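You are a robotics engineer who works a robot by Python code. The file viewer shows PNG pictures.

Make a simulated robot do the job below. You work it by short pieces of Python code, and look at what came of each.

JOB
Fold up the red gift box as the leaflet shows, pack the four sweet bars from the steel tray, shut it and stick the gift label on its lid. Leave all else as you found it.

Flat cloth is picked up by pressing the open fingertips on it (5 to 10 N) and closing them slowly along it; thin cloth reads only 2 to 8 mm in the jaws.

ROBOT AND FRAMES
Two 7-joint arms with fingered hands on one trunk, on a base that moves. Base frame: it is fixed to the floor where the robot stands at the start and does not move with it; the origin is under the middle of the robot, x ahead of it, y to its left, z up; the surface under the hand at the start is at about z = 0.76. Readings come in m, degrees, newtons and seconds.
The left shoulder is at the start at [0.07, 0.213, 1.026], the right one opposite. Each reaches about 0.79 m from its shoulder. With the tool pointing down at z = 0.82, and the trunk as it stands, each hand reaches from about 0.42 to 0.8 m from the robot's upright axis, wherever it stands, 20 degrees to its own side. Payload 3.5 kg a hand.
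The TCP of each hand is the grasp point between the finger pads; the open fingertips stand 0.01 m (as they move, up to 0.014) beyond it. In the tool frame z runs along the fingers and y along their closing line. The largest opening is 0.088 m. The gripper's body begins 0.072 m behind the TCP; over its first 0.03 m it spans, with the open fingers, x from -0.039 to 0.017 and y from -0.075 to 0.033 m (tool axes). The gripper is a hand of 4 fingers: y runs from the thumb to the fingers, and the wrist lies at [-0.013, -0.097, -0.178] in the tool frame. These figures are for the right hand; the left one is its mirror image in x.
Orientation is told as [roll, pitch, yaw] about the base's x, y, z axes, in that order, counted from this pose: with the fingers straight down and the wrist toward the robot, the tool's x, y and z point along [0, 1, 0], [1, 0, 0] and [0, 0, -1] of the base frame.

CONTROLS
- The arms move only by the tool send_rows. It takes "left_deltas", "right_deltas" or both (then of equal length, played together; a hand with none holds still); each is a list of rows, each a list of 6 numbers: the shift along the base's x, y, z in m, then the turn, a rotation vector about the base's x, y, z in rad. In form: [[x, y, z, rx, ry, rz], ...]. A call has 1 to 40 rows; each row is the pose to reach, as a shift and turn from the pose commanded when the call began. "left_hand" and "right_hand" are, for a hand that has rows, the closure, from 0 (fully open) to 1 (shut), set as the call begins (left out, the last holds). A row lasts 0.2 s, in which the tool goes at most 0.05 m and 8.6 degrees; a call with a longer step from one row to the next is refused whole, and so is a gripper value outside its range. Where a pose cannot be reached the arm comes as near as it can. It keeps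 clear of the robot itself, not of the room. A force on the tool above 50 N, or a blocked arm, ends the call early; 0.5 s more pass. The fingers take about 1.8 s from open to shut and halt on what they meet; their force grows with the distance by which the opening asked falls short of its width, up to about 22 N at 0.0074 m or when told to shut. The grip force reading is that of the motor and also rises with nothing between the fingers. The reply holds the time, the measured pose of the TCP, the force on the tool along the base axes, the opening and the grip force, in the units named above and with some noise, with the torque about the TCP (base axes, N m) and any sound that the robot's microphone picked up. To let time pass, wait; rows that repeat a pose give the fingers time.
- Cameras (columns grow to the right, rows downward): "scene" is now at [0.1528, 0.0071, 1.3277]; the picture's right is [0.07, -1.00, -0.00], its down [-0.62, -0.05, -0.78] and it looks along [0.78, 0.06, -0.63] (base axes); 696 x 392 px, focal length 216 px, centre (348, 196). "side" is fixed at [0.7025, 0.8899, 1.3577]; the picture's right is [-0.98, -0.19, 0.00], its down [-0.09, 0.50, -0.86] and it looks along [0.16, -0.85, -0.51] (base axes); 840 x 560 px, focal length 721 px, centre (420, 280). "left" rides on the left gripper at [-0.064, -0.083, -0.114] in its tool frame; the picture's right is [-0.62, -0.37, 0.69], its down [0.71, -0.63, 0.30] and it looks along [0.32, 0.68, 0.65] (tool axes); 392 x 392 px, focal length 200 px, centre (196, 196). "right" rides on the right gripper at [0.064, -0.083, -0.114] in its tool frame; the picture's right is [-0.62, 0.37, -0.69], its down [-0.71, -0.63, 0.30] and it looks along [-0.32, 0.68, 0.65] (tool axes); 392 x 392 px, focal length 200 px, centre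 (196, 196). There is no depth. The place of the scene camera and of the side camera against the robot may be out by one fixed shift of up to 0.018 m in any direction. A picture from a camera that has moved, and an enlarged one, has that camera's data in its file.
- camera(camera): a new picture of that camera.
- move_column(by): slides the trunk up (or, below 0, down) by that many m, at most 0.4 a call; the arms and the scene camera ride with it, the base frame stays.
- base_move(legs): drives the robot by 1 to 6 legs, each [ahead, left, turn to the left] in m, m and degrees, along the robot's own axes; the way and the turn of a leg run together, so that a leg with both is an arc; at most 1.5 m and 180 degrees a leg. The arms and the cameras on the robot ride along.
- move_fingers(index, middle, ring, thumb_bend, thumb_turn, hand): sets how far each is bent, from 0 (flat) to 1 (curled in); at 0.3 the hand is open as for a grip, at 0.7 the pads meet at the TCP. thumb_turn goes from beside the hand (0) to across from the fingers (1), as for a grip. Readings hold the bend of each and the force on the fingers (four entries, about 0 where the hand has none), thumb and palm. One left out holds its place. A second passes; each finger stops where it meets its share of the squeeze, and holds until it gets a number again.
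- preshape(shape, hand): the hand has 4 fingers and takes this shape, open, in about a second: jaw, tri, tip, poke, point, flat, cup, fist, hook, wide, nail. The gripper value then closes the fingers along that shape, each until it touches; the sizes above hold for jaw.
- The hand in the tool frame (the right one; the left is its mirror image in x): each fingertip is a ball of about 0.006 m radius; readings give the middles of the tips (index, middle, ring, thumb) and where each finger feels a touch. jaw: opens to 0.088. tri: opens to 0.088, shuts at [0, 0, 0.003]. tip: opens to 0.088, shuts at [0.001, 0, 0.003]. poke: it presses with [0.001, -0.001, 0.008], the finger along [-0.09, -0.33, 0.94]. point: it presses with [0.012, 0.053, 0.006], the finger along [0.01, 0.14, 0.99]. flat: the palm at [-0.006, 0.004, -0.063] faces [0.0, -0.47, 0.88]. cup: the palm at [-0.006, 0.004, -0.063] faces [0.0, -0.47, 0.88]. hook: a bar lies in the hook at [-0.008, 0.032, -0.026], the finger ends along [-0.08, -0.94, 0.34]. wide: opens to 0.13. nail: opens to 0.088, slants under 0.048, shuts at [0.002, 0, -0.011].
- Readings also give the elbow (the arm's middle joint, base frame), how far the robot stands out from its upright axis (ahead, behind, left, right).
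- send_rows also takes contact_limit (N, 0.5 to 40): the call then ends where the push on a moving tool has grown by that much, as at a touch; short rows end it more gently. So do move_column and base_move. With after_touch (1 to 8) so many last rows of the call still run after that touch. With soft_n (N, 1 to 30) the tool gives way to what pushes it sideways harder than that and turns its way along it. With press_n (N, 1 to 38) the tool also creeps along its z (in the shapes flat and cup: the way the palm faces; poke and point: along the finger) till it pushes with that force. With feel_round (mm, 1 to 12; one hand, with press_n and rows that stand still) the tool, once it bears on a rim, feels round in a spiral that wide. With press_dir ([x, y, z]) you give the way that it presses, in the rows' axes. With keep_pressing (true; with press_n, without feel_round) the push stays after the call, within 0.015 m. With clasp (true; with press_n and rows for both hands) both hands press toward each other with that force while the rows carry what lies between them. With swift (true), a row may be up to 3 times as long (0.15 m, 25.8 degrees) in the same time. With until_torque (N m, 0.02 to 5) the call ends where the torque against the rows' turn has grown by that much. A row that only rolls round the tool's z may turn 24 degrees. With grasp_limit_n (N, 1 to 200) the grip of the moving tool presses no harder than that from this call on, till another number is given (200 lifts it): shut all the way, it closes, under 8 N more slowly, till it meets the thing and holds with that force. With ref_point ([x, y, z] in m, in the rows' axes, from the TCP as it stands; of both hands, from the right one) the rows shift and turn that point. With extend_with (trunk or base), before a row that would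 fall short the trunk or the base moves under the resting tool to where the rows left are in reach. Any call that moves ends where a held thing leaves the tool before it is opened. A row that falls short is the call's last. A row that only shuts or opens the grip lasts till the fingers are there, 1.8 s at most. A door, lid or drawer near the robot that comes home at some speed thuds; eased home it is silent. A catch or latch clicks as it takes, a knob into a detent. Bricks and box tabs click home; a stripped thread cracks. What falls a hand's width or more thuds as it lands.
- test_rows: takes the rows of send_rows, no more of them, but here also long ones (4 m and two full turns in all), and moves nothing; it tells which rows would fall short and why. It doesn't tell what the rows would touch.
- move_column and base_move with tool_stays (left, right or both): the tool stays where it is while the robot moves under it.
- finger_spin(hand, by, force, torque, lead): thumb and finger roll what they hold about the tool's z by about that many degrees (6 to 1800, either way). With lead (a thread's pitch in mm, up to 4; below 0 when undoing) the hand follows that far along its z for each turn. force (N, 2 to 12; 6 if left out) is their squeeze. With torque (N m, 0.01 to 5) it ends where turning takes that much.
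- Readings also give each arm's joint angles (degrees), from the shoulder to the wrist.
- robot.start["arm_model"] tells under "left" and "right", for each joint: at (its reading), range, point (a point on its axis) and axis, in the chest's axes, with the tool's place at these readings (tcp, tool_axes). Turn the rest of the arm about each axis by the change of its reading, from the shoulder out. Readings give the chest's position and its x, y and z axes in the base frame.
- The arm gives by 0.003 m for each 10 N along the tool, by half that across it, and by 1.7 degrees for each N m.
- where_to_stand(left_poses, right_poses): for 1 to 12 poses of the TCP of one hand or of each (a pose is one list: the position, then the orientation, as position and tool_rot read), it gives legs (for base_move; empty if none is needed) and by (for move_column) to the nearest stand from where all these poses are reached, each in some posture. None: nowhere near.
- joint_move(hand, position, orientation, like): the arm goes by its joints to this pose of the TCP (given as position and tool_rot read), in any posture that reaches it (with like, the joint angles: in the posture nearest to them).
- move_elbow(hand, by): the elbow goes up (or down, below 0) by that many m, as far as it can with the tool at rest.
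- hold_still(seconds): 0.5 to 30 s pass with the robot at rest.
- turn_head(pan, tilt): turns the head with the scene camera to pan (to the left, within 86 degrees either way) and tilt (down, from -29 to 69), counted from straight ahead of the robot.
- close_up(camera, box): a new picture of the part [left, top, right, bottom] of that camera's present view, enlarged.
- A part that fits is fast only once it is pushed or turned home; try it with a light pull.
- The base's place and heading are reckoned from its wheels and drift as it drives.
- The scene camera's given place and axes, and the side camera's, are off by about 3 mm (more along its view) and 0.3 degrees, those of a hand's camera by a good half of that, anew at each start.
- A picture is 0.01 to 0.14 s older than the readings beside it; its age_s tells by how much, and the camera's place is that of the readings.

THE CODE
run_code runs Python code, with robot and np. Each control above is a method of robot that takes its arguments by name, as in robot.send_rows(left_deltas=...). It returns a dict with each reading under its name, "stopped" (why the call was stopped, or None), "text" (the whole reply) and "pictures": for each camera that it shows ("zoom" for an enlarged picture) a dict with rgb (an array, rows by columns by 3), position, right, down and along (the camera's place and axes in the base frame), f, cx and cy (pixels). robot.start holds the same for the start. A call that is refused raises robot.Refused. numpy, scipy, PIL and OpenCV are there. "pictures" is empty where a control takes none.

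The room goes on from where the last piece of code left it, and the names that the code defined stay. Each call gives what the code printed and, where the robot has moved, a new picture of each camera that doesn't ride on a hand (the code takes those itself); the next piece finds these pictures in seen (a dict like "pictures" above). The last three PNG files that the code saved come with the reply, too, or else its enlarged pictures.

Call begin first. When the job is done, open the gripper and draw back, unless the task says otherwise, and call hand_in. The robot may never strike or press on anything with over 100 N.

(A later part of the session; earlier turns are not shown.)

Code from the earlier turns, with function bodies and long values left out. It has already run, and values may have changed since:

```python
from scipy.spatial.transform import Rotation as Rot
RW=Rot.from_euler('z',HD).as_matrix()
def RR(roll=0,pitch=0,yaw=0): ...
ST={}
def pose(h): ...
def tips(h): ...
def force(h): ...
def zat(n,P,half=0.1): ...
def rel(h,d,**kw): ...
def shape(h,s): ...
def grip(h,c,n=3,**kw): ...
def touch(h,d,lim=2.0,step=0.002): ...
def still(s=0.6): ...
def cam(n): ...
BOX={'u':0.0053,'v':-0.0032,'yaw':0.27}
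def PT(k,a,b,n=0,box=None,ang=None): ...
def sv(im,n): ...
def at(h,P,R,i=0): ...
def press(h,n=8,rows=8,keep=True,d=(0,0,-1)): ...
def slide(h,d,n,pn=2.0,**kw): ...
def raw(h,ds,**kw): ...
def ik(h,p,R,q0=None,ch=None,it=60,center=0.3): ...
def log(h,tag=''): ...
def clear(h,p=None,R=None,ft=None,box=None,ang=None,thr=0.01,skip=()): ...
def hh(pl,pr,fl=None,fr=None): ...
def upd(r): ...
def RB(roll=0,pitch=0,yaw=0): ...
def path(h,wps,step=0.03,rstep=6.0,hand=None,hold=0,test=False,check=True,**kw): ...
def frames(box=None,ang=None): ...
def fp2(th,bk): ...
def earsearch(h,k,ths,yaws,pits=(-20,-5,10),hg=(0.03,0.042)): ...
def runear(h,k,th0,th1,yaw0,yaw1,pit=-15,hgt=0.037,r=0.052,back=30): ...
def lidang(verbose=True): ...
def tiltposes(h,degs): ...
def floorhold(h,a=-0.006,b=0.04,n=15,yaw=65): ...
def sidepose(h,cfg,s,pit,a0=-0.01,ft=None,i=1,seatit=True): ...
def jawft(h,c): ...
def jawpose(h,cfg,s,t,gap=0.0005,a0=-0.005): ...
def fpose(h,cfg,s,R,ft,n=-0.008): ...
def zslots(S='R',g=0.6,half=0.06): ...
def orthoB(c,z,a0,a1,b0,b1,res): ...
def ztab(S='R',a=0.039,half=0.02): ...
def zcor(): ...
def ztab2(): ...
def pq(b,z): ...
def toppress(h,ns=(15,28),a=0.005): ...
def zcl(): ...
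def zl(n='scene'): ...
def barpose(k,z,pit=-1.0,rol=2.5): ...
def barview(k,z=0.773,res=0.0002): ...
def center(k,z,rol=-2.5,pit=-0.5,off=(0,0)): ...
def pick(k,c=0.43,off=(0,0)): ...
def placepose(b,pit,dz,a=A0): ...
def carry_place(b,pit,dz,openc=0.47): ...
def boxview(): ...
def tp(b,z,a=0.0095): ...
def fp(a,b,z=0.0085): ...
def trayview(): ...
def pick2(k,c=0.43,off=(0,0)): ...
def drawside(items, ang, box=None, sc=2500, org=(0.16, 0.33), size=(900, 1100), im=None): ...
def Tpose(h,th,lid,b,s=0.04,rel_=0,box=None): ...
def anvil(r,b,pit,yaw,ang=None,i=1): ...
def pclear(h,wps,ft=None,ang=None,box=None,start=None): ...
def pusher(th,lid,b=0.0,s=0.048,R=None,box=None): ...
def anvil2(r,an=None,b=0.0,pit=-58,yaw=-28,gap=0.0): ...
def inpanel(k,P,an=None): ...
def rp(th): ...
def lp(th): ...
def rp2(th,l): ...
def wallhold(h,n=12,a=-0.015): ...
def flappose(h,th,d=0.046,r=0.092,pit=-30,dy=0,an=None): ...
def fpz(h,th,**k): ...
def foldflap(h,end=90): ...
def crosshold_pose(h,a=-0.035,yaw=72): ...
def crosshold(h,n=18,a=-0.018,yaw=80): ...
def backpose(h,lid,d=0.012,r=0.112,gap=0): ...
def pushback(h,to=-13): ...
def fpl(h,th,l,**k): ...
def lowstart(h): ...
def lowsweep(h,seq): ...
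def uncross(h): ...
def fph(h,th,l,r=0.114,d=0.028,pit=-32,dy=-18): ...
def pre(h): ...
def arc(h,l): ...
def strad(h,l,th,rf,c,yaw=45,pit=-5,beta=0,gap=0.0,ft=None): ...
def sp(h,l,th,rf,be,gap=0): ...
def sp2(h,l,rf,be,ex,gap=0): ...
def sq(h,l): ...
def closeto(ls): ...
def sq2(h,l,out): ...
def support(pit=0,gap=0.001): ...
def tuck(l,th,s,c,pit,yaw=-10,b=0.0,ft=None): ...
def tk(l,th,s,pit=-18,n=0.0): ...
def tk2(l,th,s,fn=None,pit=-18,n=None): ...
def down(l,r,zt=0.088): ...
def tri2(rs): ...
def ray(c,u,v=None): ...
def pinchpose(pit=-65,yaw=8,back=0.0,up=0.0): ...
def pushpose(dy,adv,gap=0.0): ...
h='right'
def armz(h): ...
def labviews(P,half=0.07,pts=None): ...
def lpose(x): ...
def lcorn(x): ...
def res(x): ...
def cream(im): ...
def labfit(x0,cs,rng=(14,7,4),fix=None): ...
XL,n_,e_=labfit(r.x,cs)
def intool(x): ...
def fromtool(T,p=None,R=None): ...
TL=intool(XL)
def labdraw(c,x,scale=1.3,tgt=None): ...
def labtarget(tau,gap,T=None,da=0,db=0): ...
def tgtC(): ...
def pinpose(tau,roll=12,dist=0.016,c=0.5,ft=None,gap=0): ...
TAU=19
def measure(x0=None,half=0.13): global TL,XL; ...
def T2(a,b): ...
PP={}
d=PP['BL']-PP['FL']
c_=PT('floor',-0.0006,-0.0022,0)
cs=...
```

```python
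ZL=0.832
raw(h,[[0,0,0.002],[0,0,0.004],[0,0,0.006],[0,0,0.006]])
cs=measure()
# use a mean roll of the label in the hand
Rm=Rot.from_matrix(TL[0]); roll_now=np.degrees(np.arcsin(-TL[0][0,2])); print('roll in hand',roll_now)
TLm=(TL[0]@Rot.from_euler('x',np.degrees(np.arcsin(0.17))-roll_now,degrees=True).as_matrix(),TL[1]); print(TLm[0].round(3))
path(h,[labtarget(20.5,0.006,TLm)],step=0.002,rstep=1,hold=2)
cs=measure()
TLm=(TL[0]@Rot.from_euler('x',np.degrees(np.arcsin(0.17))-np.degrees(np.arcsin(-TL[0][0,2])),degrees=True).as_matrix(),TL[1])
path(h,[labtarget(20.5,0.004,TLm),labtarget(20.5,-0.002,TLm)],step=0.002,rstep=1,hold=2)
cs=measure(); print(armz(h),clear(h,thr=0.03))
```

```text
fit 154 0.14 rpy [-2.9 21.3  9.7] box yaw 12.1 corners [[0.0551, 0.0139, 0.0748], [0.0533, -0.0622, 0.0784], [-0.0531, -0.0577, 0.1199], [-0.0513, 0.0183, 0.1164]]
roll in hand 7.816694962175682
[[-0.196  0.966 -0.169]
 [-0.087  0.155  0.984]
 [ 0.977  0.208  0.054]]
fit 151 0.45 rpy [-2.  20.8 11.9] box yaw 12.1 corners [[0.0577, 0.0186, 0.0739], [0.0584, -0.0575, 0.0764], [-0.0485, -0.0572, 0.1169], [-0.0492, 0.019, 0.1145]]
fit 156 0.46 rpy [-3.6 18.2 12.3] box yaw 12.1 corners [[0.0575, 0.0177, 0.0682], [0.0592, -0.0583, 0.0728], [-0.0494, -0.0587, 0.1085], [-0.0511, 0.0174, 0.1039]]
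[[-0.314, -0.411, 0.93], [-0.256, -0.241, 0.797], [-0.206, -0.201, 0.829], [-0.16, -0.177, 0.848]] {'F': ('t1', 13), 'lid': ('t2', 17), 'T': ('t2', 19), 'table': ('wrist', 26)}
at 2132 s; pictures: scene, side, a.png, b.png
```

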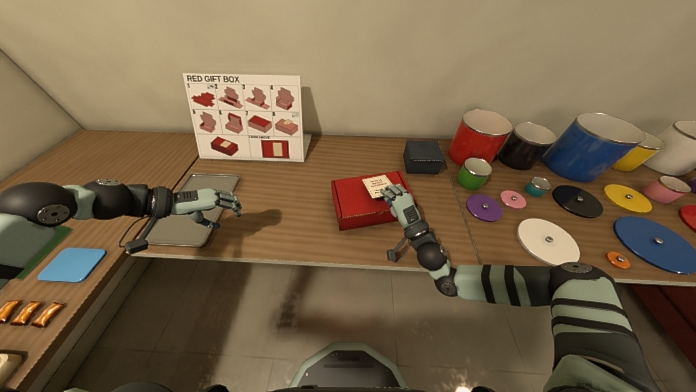

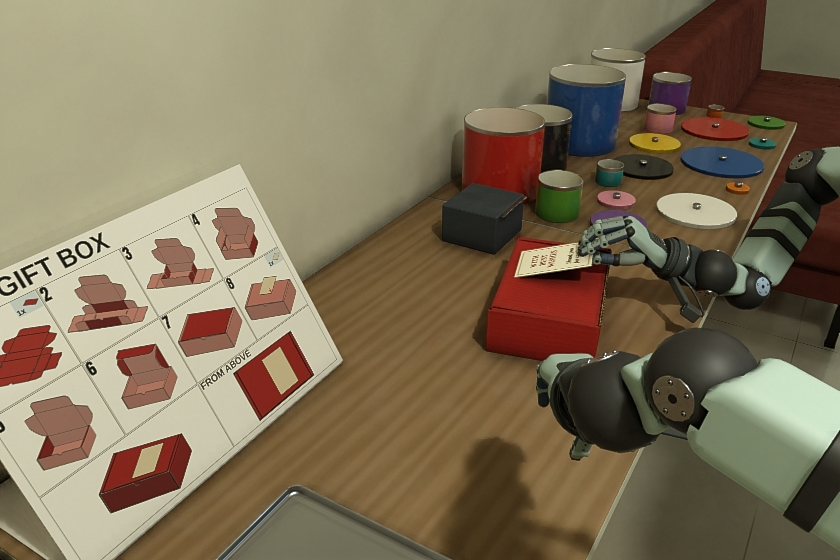

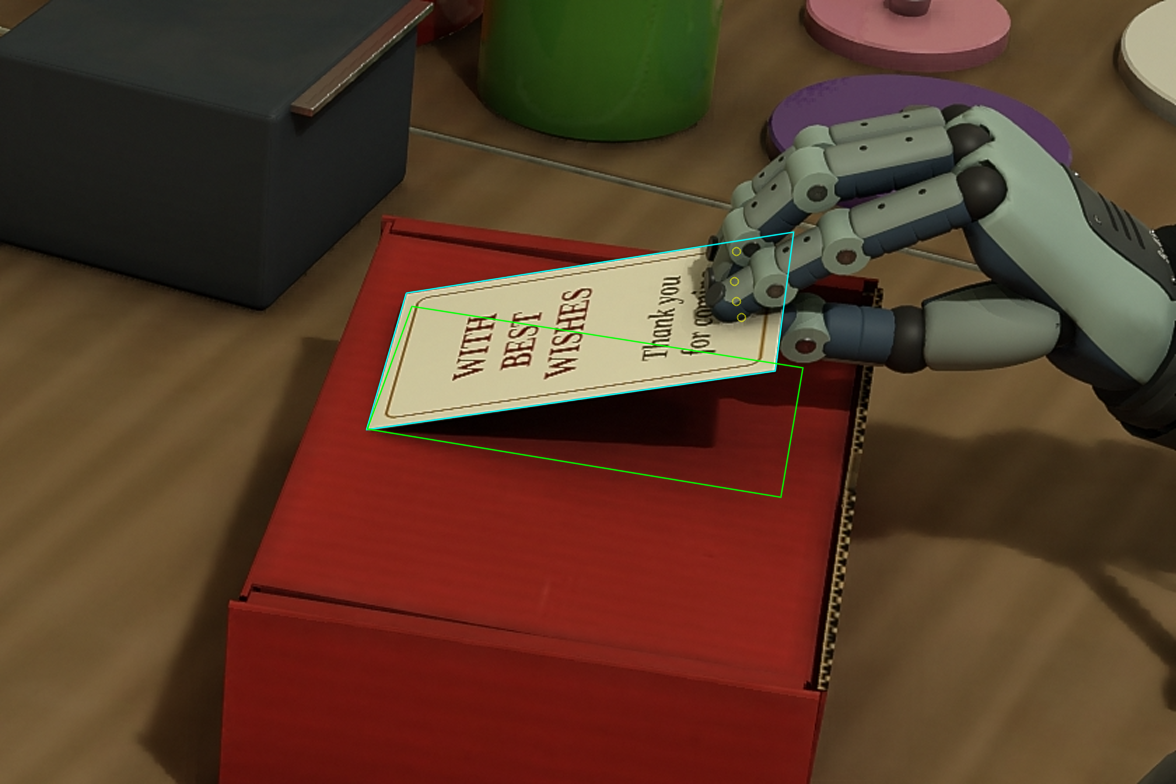

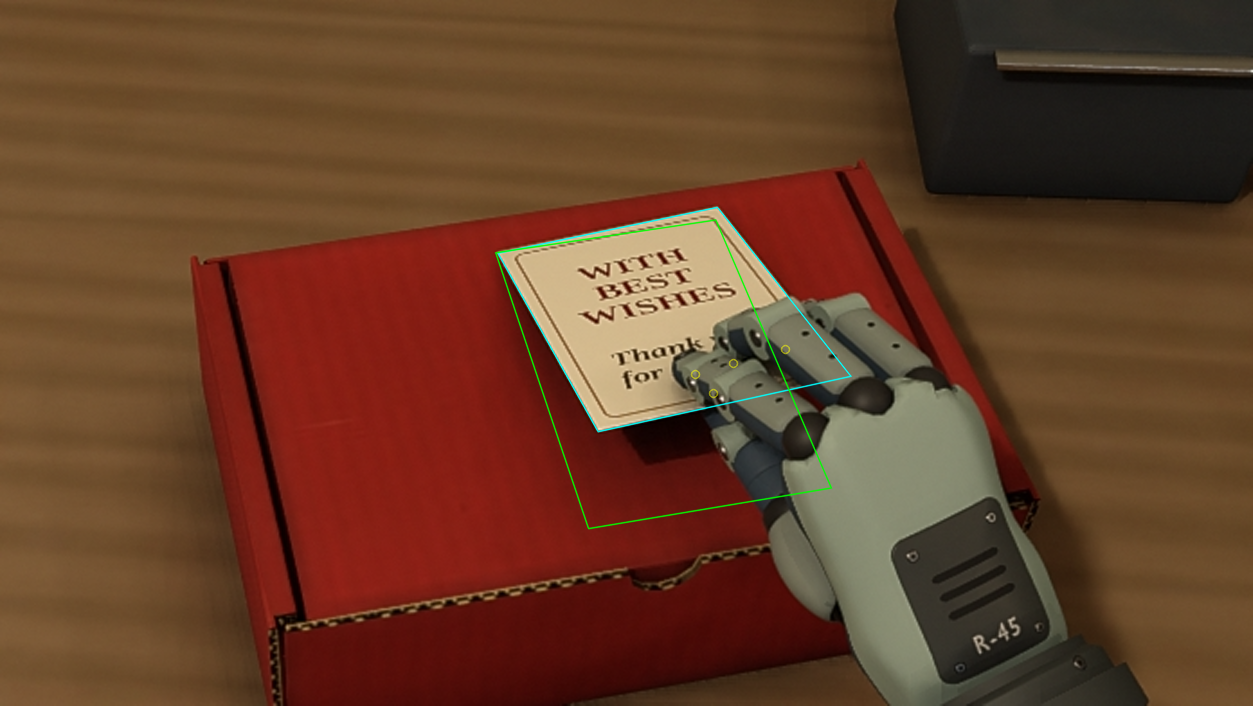

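```python
p,R=pose(h); Rl,t=lpose(XL); pc=p+R@np.array([0,0,0.003]); Q=Rot.from_rotvec(np.radians(2.5)*Rl[:,0]).as_matrix()
al=frames()['floor'][0][:,0]; bl=frames()['floor'][0][:,1]
path(h,[(pc+Q@(p-pc)+[0,0,-0.003]-al*0.0015+bl*0.0005,Q@R)],step=0.002,rstep=1,hold=2)
cs=measure()
FP=np.array(ST['left_fingertips']); tau=XL[4]
def pin(gap): return pinpose(tau,12,0.018,ft=FP,gap=gap)
pp,Rp_=pin(0.006)
w=[([-0.06,0.16,0.92],RR(0,0,-65)),(pp+bl*0.03+[0,0,0.05],Rp_),(pp+[0,0,0.02],Rp_),(pp,Rp_)]
print(pclear('left',w),hh((pp,Rp_),pose(h)))
path('left',w,step=0.02,hold=2); print([inpanel('floor',t).round(4).tolist() for t in tips('left')])
P=PT('floor',0.02,-0.02,0.075); c=zat('scene',P,0.085); sv(labdraw(c,XL,1.8,tgtC()),'b.png'); sv(labdraw(cam('left'),XL,2.2,tgtC()),'c.png')
```

```text
fit 154 0.07 rpy [-1.2 17.2 11.5] box yaw 12.1 corners [[0.057, 0.0184, 0.0683], [0.0567, -0.0577, 0.0698], [-0.0525, -0.0566, 0.1037], [-0.0521, 0.0196, 0.1022]]
{'lid': ('i3', 11)} ('i1', 'r2', 55)
[[0.0439, -0.0457, 0.0887], [0.0582, -0.046, 0.0902], [0.0706, -0.0472, 0.0968], [0.0482, 0.0109, 0.0897]]
at 2139 s; pictures: scene, side, a.png, b.png, c.png
```

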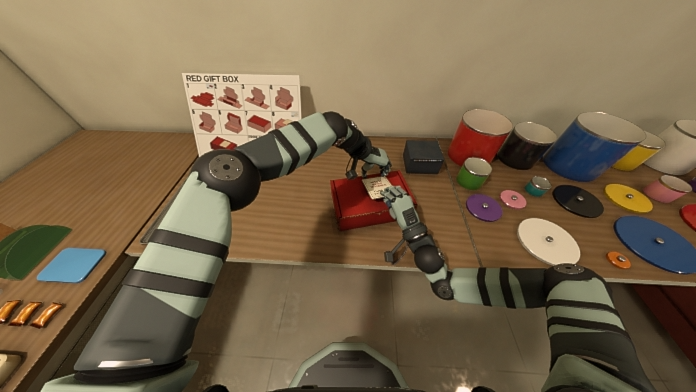

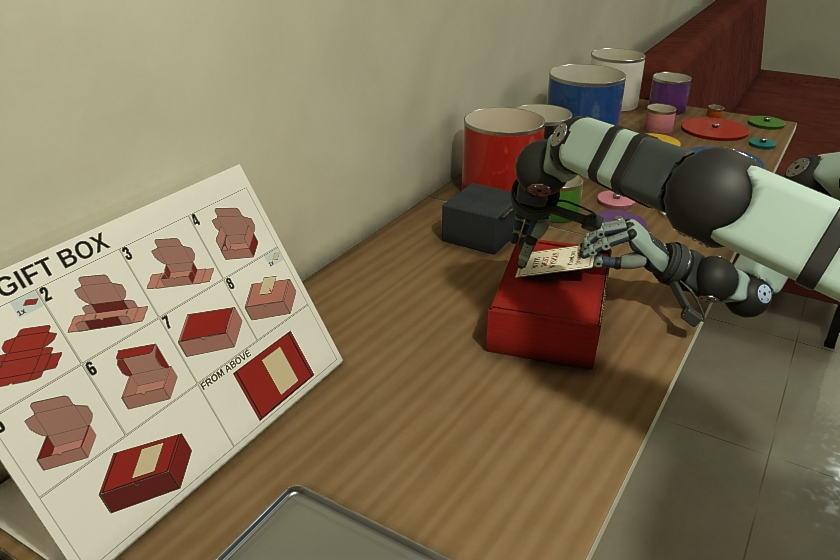

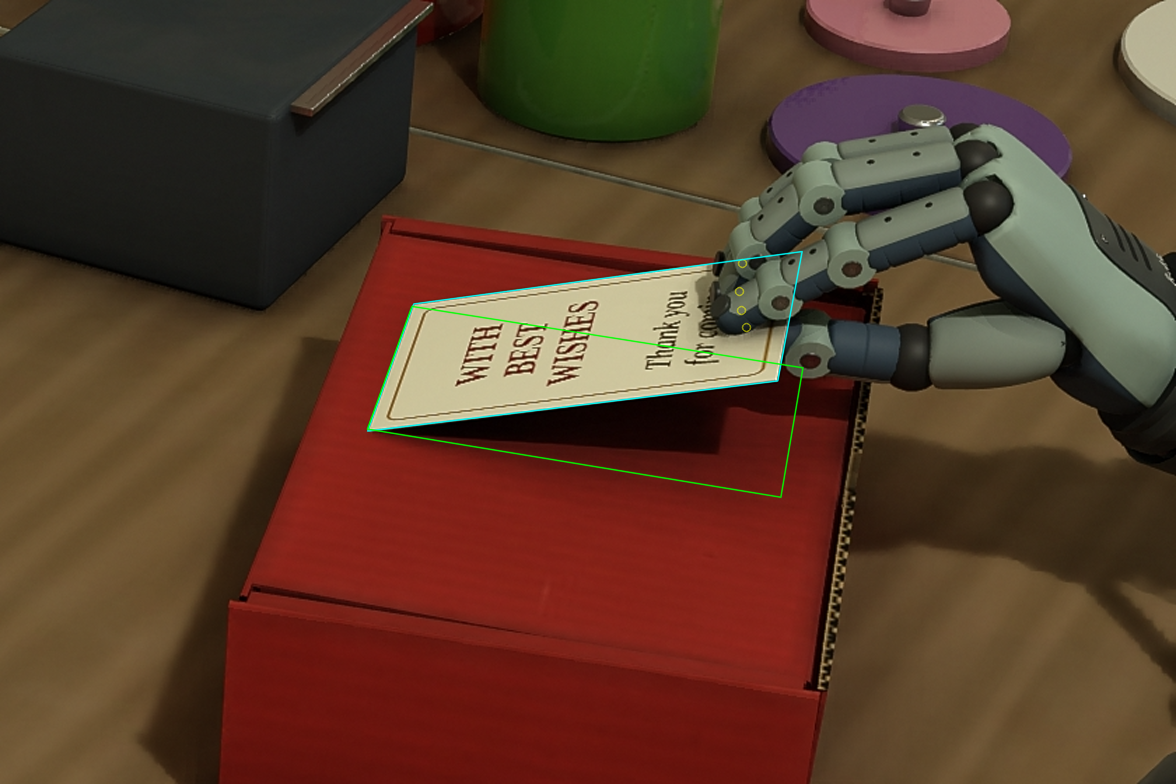

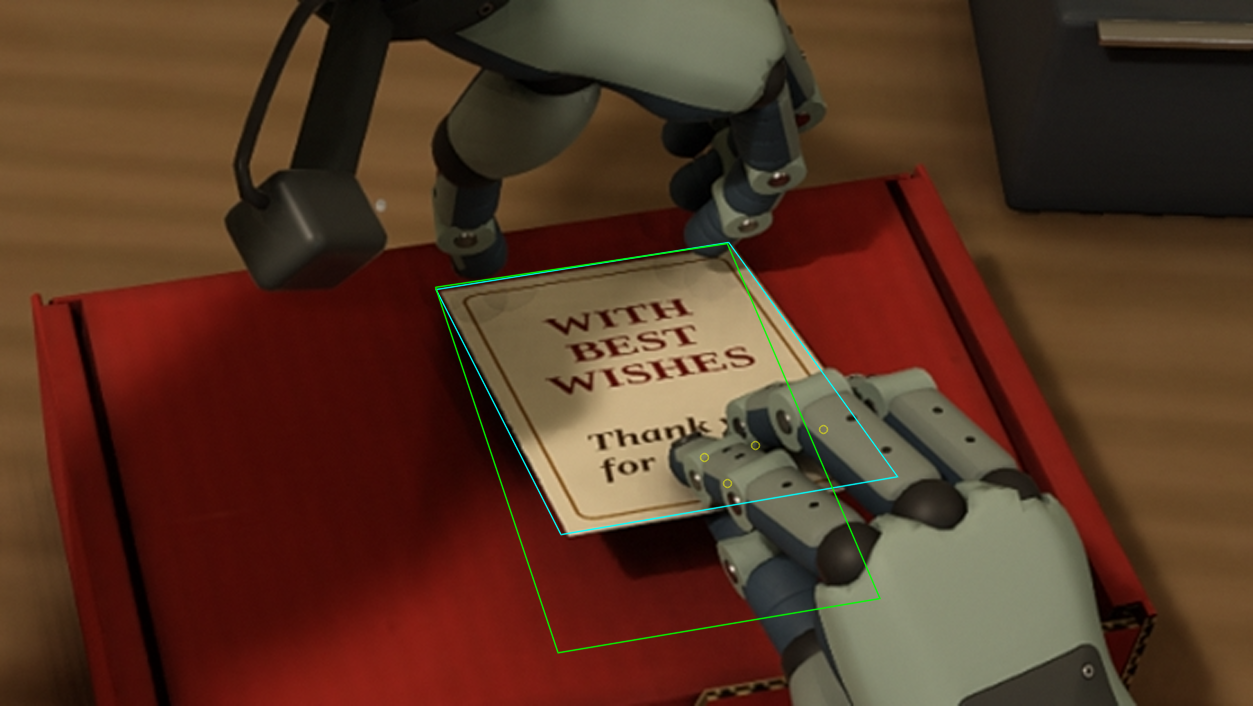

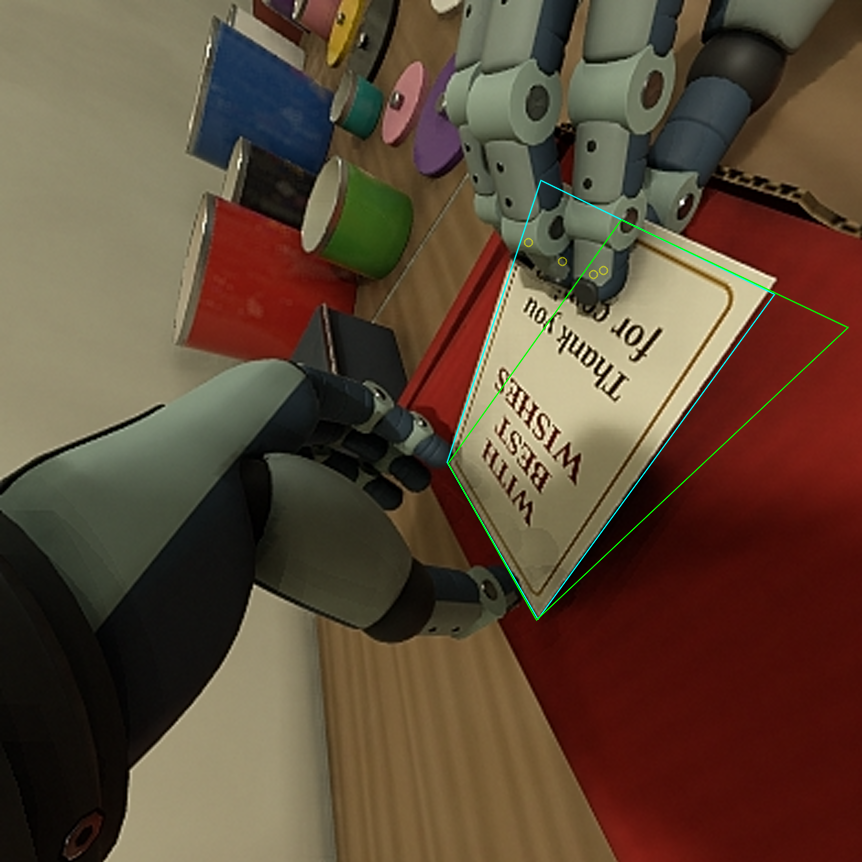

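```python
rel('left',-al*0.003-bl*0.001+[0,0,-0.004],step=0.002)
touch('left',[0,0,-0.012],2.0,0.001); log('left','touch')
press('left',3,6,keep=True); log('left','press'); print([inpanel('floor',t).round(4).tolist() for t in tips('left')],ST['right_finger forces'])
cs=measure()
grip(h,0.88,4); print(ST['right_finger forces'],ST['left_finger forces'],[inpanel('floor',t).round(4).tolist() for t in tips('right')])
cs=measure(XL); sv(labdraw(cam('left'),XL,2.2,tgtC()),'c.png')
```

```text
stopped: stopped in row 3 (left hand): the force on the tool changed by as much as was asked; the c
touch F [0.9 0.7 0.7] ff [0.9, 0.1, 0.1, 0.1, 0.0, 0.1] hold [-0.5 -0.2  0.9]
press F [0.4 0.5 3.3] ff [2.9, 0.0, 0.0, 0.1, 0.1, 0.0] hold [ 0.8 -0.1 -0.6]
[[0.038, -0.0489, 0.0812], [0.0526, -0.0486, 0.0846], [0.065, -0.0498, 0.0913], [0.0427, 0.0082, 0.0839]] [3.6, 1.3, 0.0, 0.0, 5.4, 0.0]
fit 91 0.05 rpy [-0.5 17.6 11.7] box yaw 12.1 corners [[0.056, 0.017, 0.0679], [0.0556, -0.0592, 0.0685], [-0.0533, -0.0585, 0.1031], [-0.053, 0.0177, 0.1024]]
[0.0, 0.0, 0.0, 0.1, 0.5, 0.0] [2.7, 0.0, 0.0, 0.0, 0.0, 0.0] [[-0.0379, -0.0129, 0.1091], [-0.037, -0.028, 0.1087], [-0.0367, -0.0408, 0.11], [-0.0436, -0.0219, 0.0906]]
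fit 86 0.04 rpy [-0.5 16.2 11.4] box yaw 12.1 corners [[0.0556, 0.0169, 0.0679], [0.0549, -0.0593, 0.0684], [-0.0549, -0.058, 0.1003], [-0.0542, 0.0182, 0.0997]]
at 2145 s; pictures: scene, side, a.png, b.png, c.png
```

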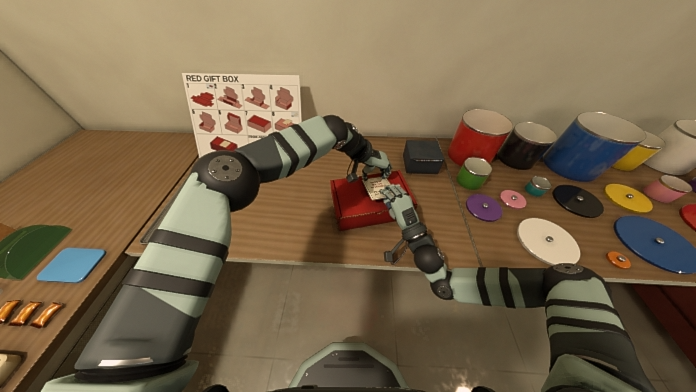

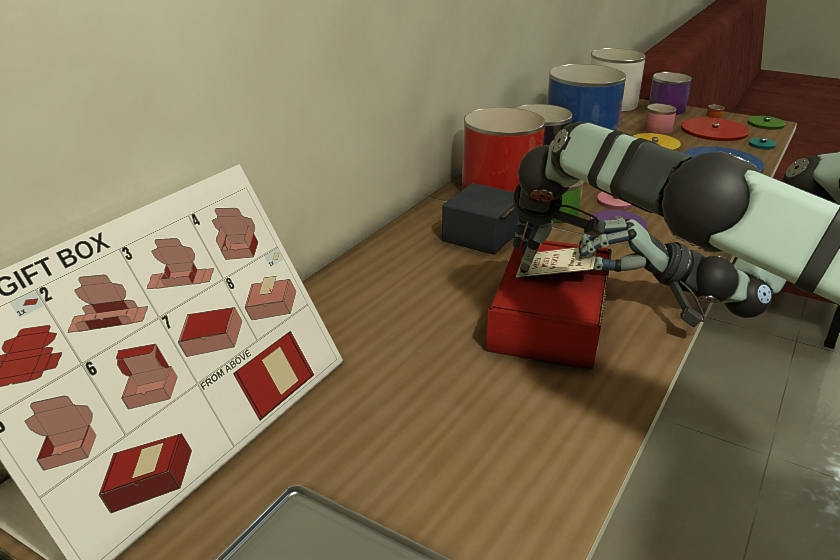

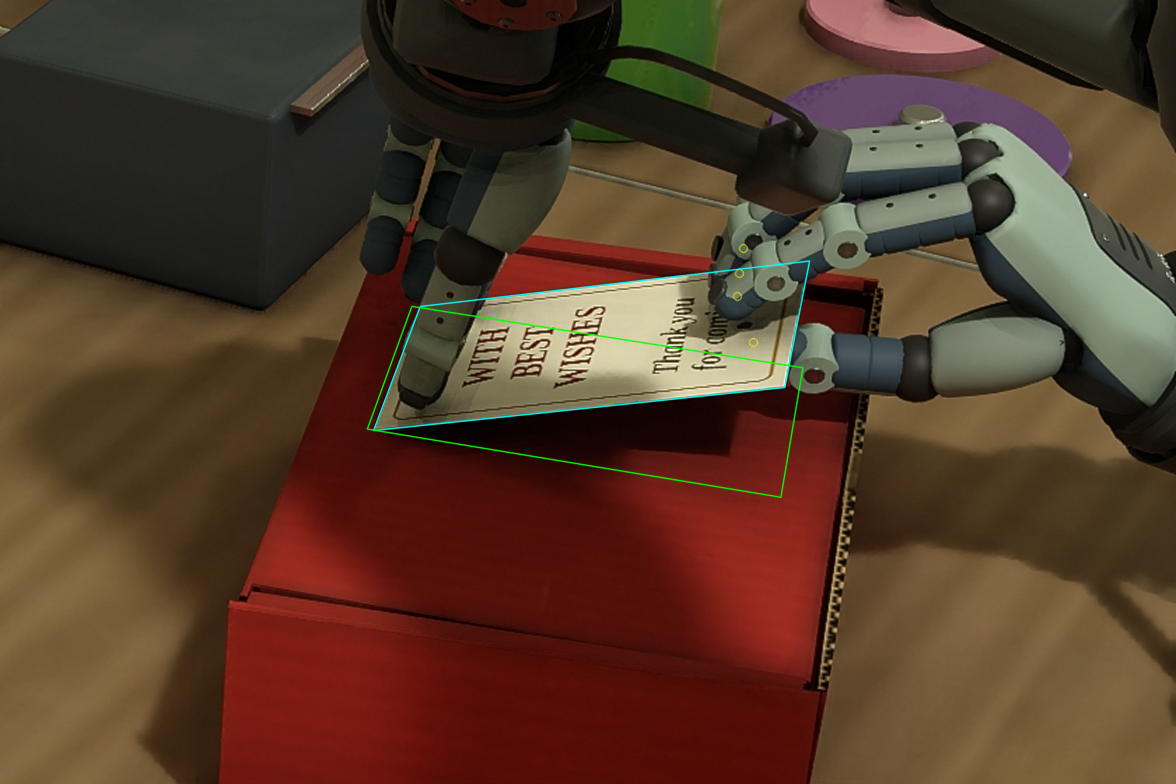

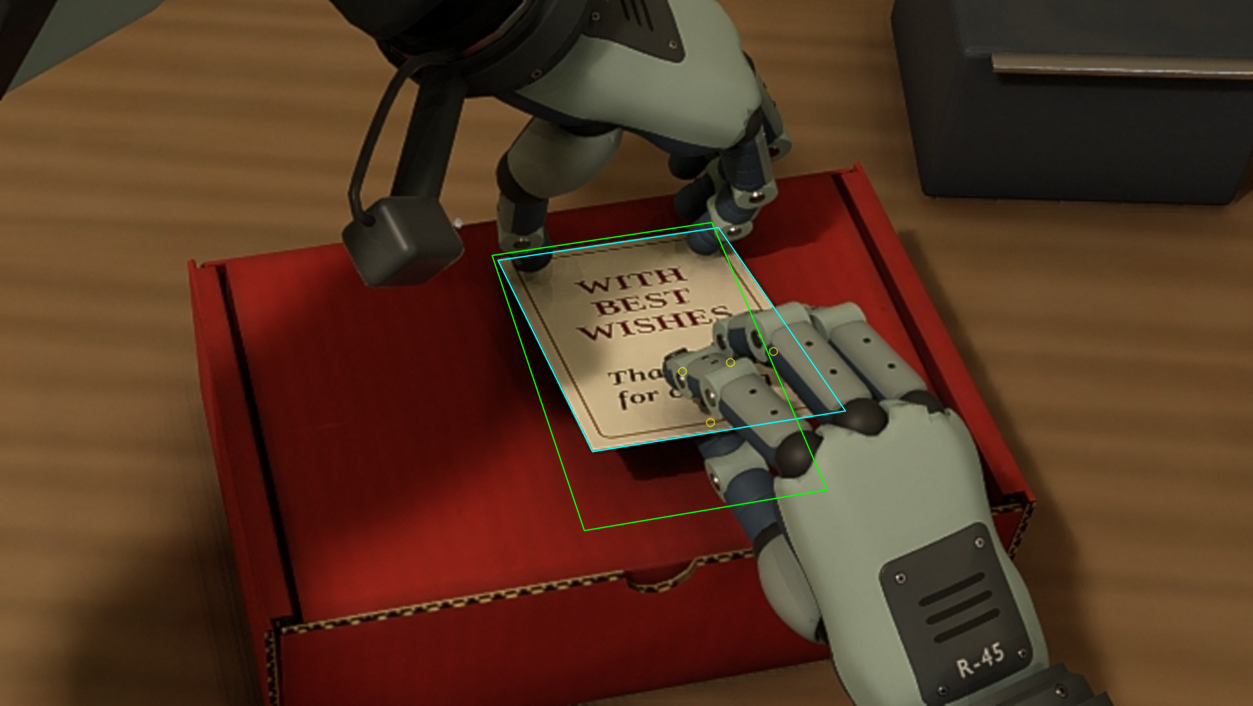

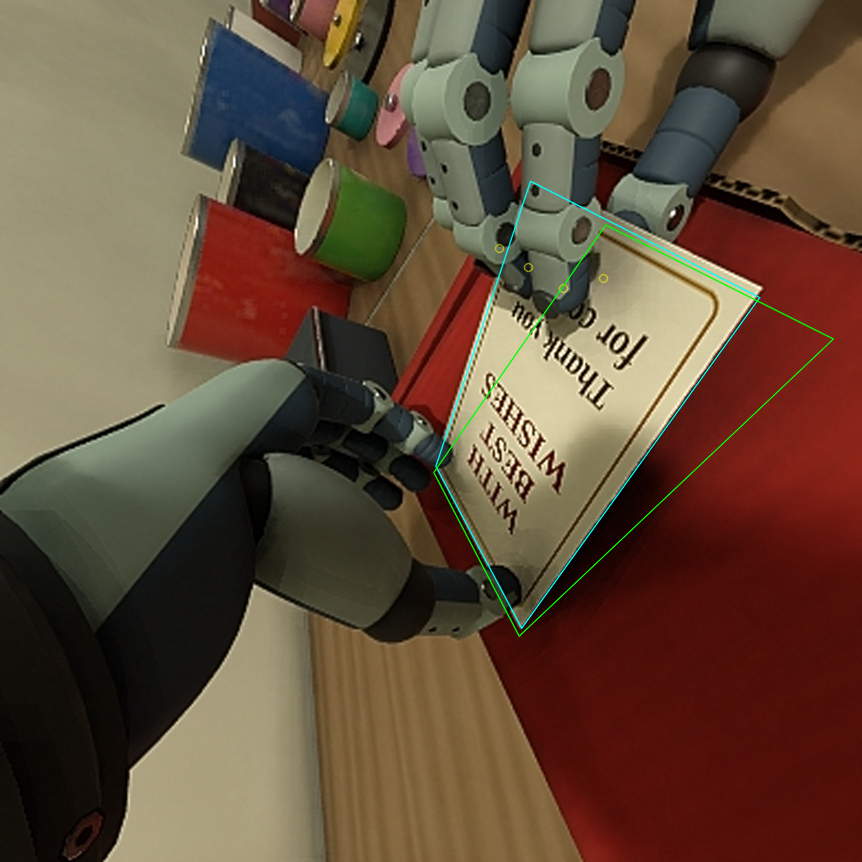

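```python
p,R=pose('left'); ti=tips('left')[0]; rows=[]
for i in range(1,7):
    rv=-np.radians(4.2)*al*min(1,i/4); Q=Rot.from_rotvec(rv).as_matrix(); d=(ti+Q@(p-ti))-p+bl*0.001*min(1,i/4)
    rows.append([float(x) for x in np.r_[RW@d,RW@rv]])
upd(robot.send_rows(left_deltas=rows,press_n=3.5,press_dir=[0,0,-1],keep_pressing=True)); log('left','pin')
print([inpanel('floor',t).round(4).tolist() for t in tips('left')])
cs=measure(XL)
print(clear(h,thr=0.02))
for i in range(4):
    raw(h,[list(-al*0.001*k) for k in range(1,7)]+[list(-al*0.006)]); print(i,ST['right_finger forces'],ST['left_finger forces'],inpanel('floor',tips(h)[3]).round(4))
still(1.0); log('left','after')
x0=np.r_[PT('floor',0,-0.0195,0.067),0,-1,BOX['yaw']]
cs=measure(x0); sv(labdraw(cam('left'),XL,2.2,tgtC()),'c.png')
```

```text
pin F [ 0.1 -0.1  5. ] ff [0.0, 0.0, 0.1, 0.0, 5.5, 0.0] hold [ 0.3 -0.3 -0.4]
[[0.0375, -0.0457, 0.0829], [0.0526, -0.047, 0.0852], [0.065, -0.0478, 0.092], [0.0435, 0.0089, 0.0802]]
fit 90 0.16 rpy [-1.9 15.  10.8] box yaw 12.1 corners [[0.0564, 0.0169, 0.0678], [0.0554, -0.0592, 0.0702], [-0.055, -0.0568, 0.0998], [-0.0539, 0.0194, 0.0974]]
{'F': ('t2', 8), 'lid': ('t2', 9), 'T': ('t2', 11)}
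0 [0.0, 0.1, 0.0, 0.0, 0.3, 0.0] [0.0, 0.0, 0.1, 0.0, 2.7, 0.1] [-0.0492 -0.0197  0.0901]
1 [0.0, 0.0, 0.0, 0.0, 0.5, 0.0] [0.1, 0.0, 0.0, 0.0, 4.8, 0.0] [-0.0554 -0.0211  0.0898]
2 [0.1, 0.1, 0.0, 0.0, 0.6, 0.1] [0.0, 0.1, 0.0, 0.0, 3.3, 0.0] [-0.0615 -0.0187  0.0884]
3 [0.1, 0.0, 0.1, 0.0, 0.0, 0.0] [0.1, 0.0, 0.0, 0.1, 2.5, 0.0] [-0.0671 -0.0204  0.0891]
after F [-0.6  0.8  4.7] ff [0.1, 0.0, 0.0, 0.1, 5.0, 0.1] hold [-0.7 -0.3 -0.1]
fit 108 0.09 rpy [-0.5 -1.8 14.9] box yaw 12.1 corners [[0.0547, 0.018, 0.0683], [0.0584, -0.0581, 0.0688], [-0.0557, -0.0637, 0.0652], [-0.0594, 0.0124, 0.0646]]
at 2155 s; pictures: scene, side, a.png, b.png, c.png
```

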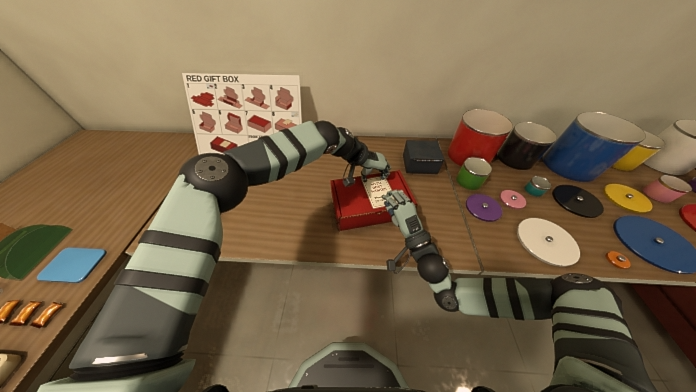

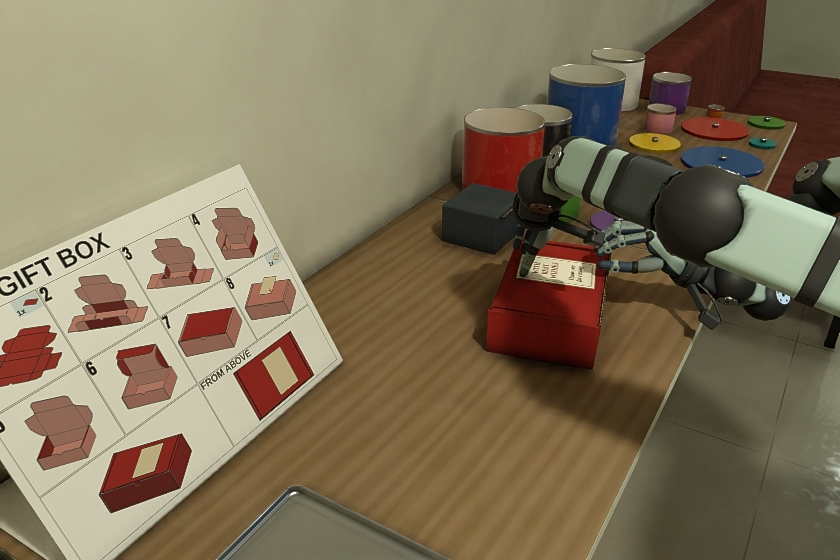

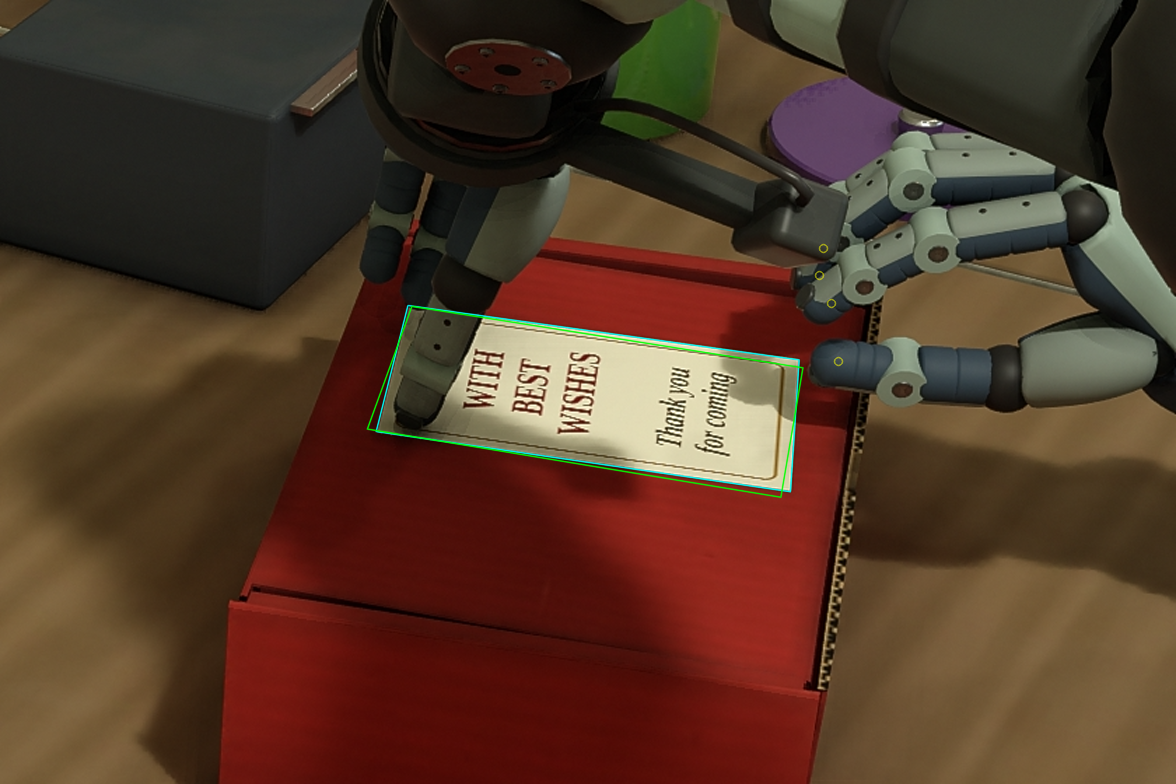

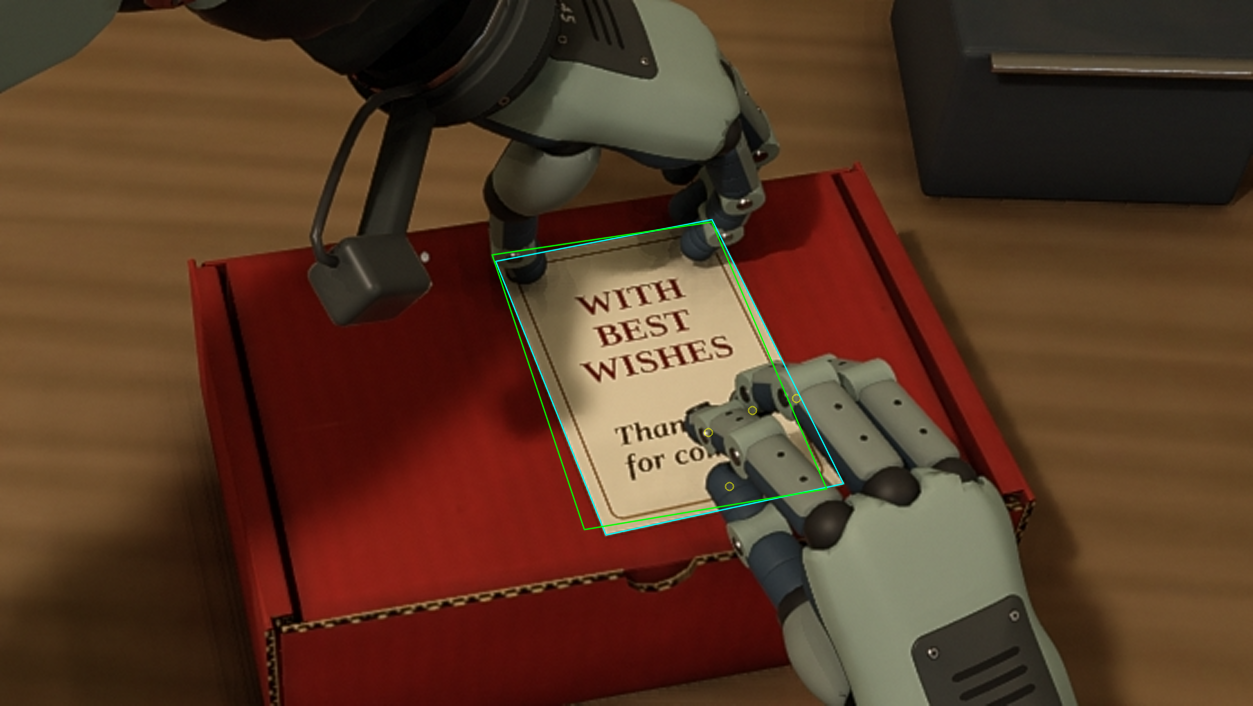

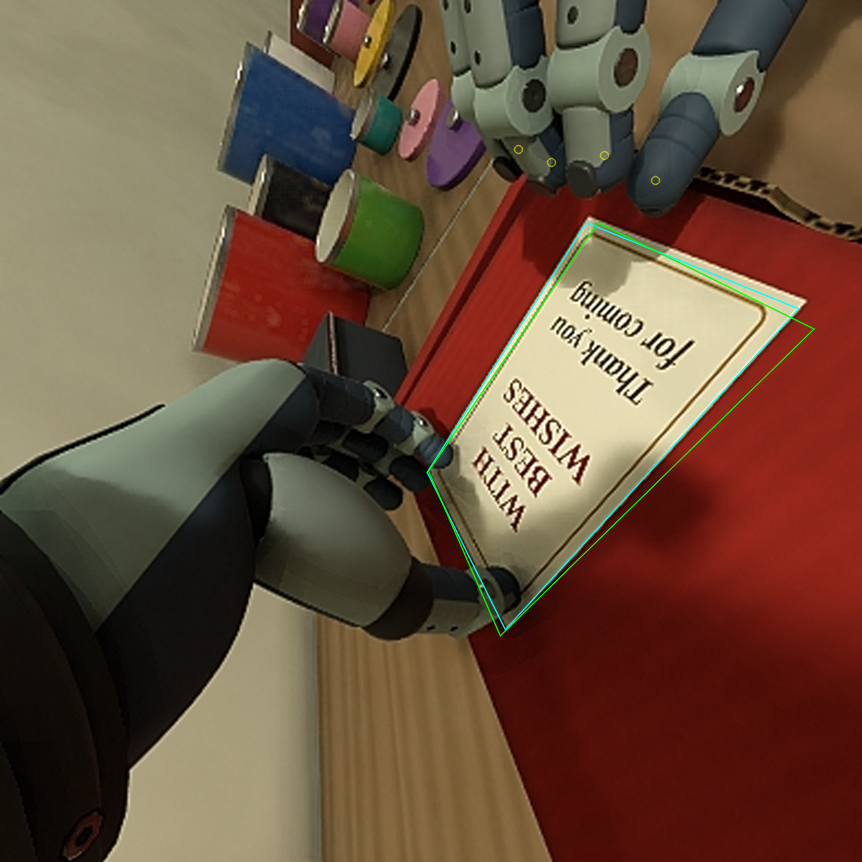

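```python
h='right'; p,R=pose(h)
w=[(p-al*0.015+[0,0,0.03],R),(p-al*0.01-bl*0.08+[0,0,0.05],RB(0,-35,45))]
print([hh(pose('left'),x) for x in w]); path(h,w,step=0.015)
shape(h,'point'); still(1.0)
Rn=RB(0,-22,70)
def rpnt(a,b,z): return at(h,PT('floor',a,b,z),Rn,0)
w=[rpnt(-0.045,-0.06,0.11),rpnt(-0.042,-0.026,0.09),rpnt(-0.042,-0.026,0.078)]
print([hh(pose('left'),x) for x in w],pclear(h,w),ik(h,*w[-1])[1:])
if min(hh(pose('left'),x)[2] for x in w)>12:
    path(h,w,step=0.012,hold=2)
    touch(h,[0,0,-0.012],1.8,0.001); print(inpanel('floor',tips(h)[0]).round(4),ST['right_finger forces'])
    slide(h,bl*0.006,10,2.0); print(inpanel('floor',tips(h)[0]).round(4),ST['right_finger forces'],force(h).round(1),ST['left_finger forces'])
cs=measure(XL)
```

```text
[('cam', 'i2', 76), ('palm', 'm2', 81)]
[('i1', 'i3', 60), ('i1', 'r1', 47), ('i1', 'r1', 47)] {'lid': ('i3', 5), 'T': ('t2', 11)} (np.float64(1.9081958235744878e-16), np.float64(1.464228121582589e-14), np.float64(62.376888882821476))
stopped: stopped in row 9 (right hand): the force on the tool changed by as much as was asked; the 
[-0.0416 -0.0236  0.0705] [0.9, 0.0, 0.0, 0.1, 0.0, 0.0]
[-0.041  -0.0181  0.0712] [1.3, 0.0, 0.0, 0.0, 0.0, 0.0] [ 0.2 -0.   1.4] [0.0, 0.1, 0.0, 0.0, 3.7, 0.0]
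fit 105 0.14 rpy [-0.3 -2.1 14.9] box yaw 12.1 corners [[0.0547, 0.0182, 0.0686], [0.0583, -0.0579, 0.069], [-0.0558, -0.0635, 0.0649], [-0.0594, 0.0126, 0.0644]]
at 2168 s; pictures: scene, side, a.png, b.png
```

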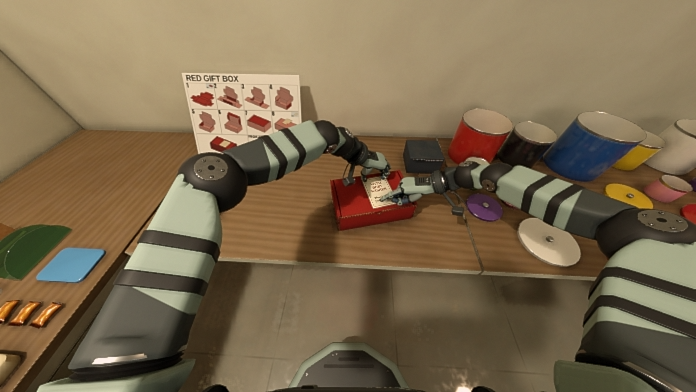

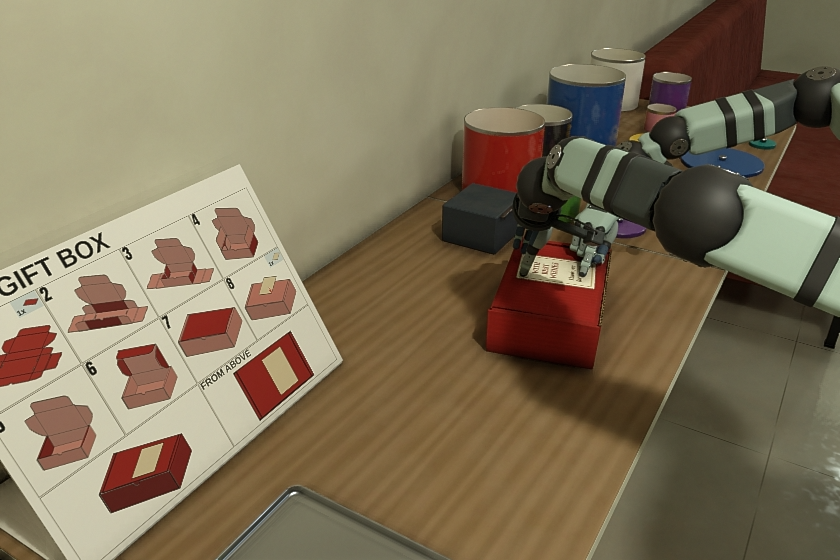

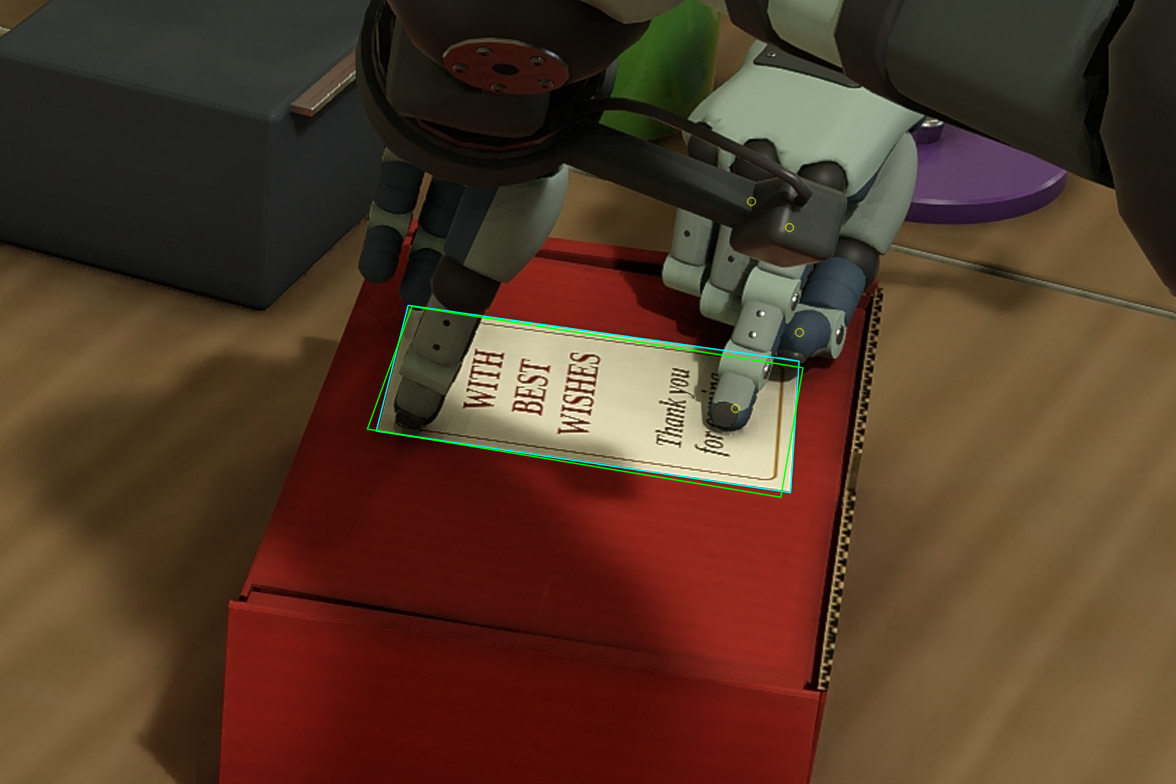

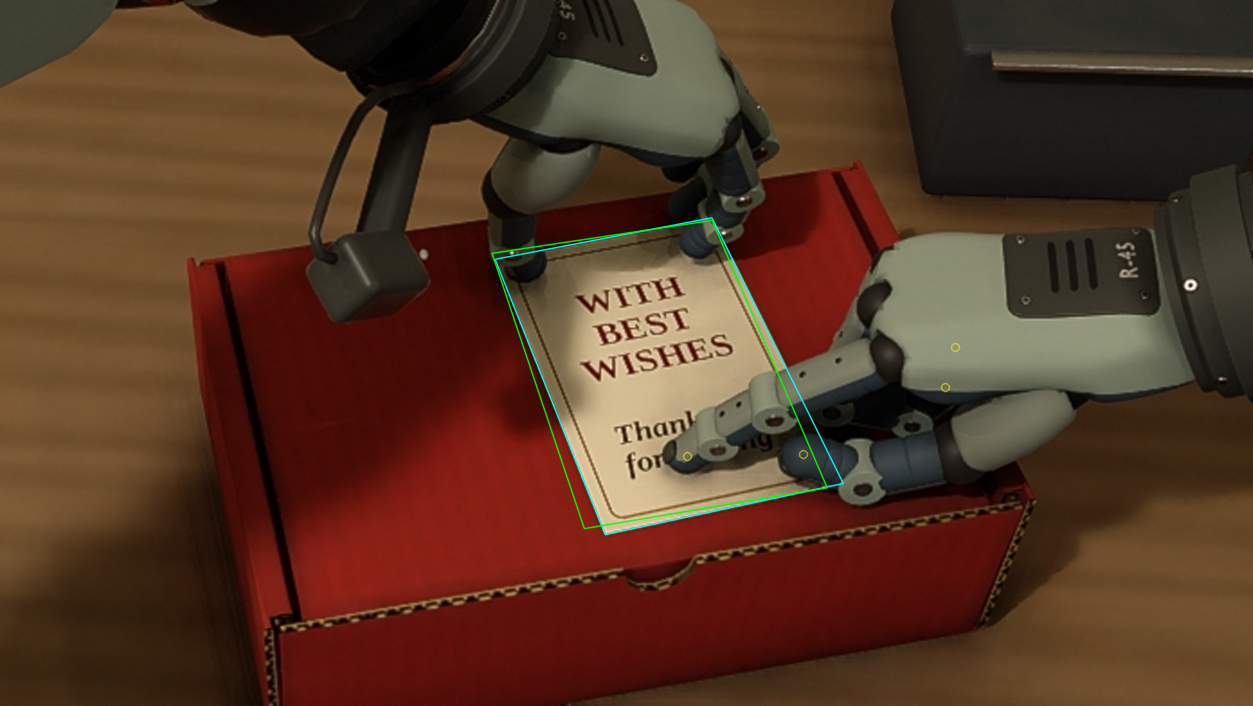

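```python
still(0.5) if False else None
r=upd(robot.hold_still(seconds=0.5))
for h in ['left','right']:
    print(h,[inpanel('floor',t).round(4).tolist() for t in tips(h)],force(h).round(1),ST[h+'_finger forces'])
cs=measure(XL)
```

```text
left [[0.0387, -0.0452, 0.0789], [0.0538, -0.0464, 0.0812], [0.0662, -0.0471, 0.088], [0.0441, 0.0111, 0.0753]] [0.1 0.3 4.2] [0.0, 0.0, 0.0, 0.1, 3.8, 0.0]
right [[-0.0404, -0.019, 0.0717], [-0.0473, -0.0934, 0.0922], [-0.0354, -0.1009, 0.0954], [-0.0552, -0.0481, 0.0815]] [-0.1  0.3  0.9] [0.5, 0.0, 0.0, 0.1, 0.1, 0.0]
fit 106 0.03 rpy [-0.3 -2.  14.8] box yaw 12.1 corners [[0.0547, 0.018, 0.0684], [0.0583, -0.0581, 0.0688], [-0.0558, -0.0635, 0.0649], [-0.0594, 0.0126, 0.0645]]
at 2169 s; pictures: scene, side, a.png, b.png
```

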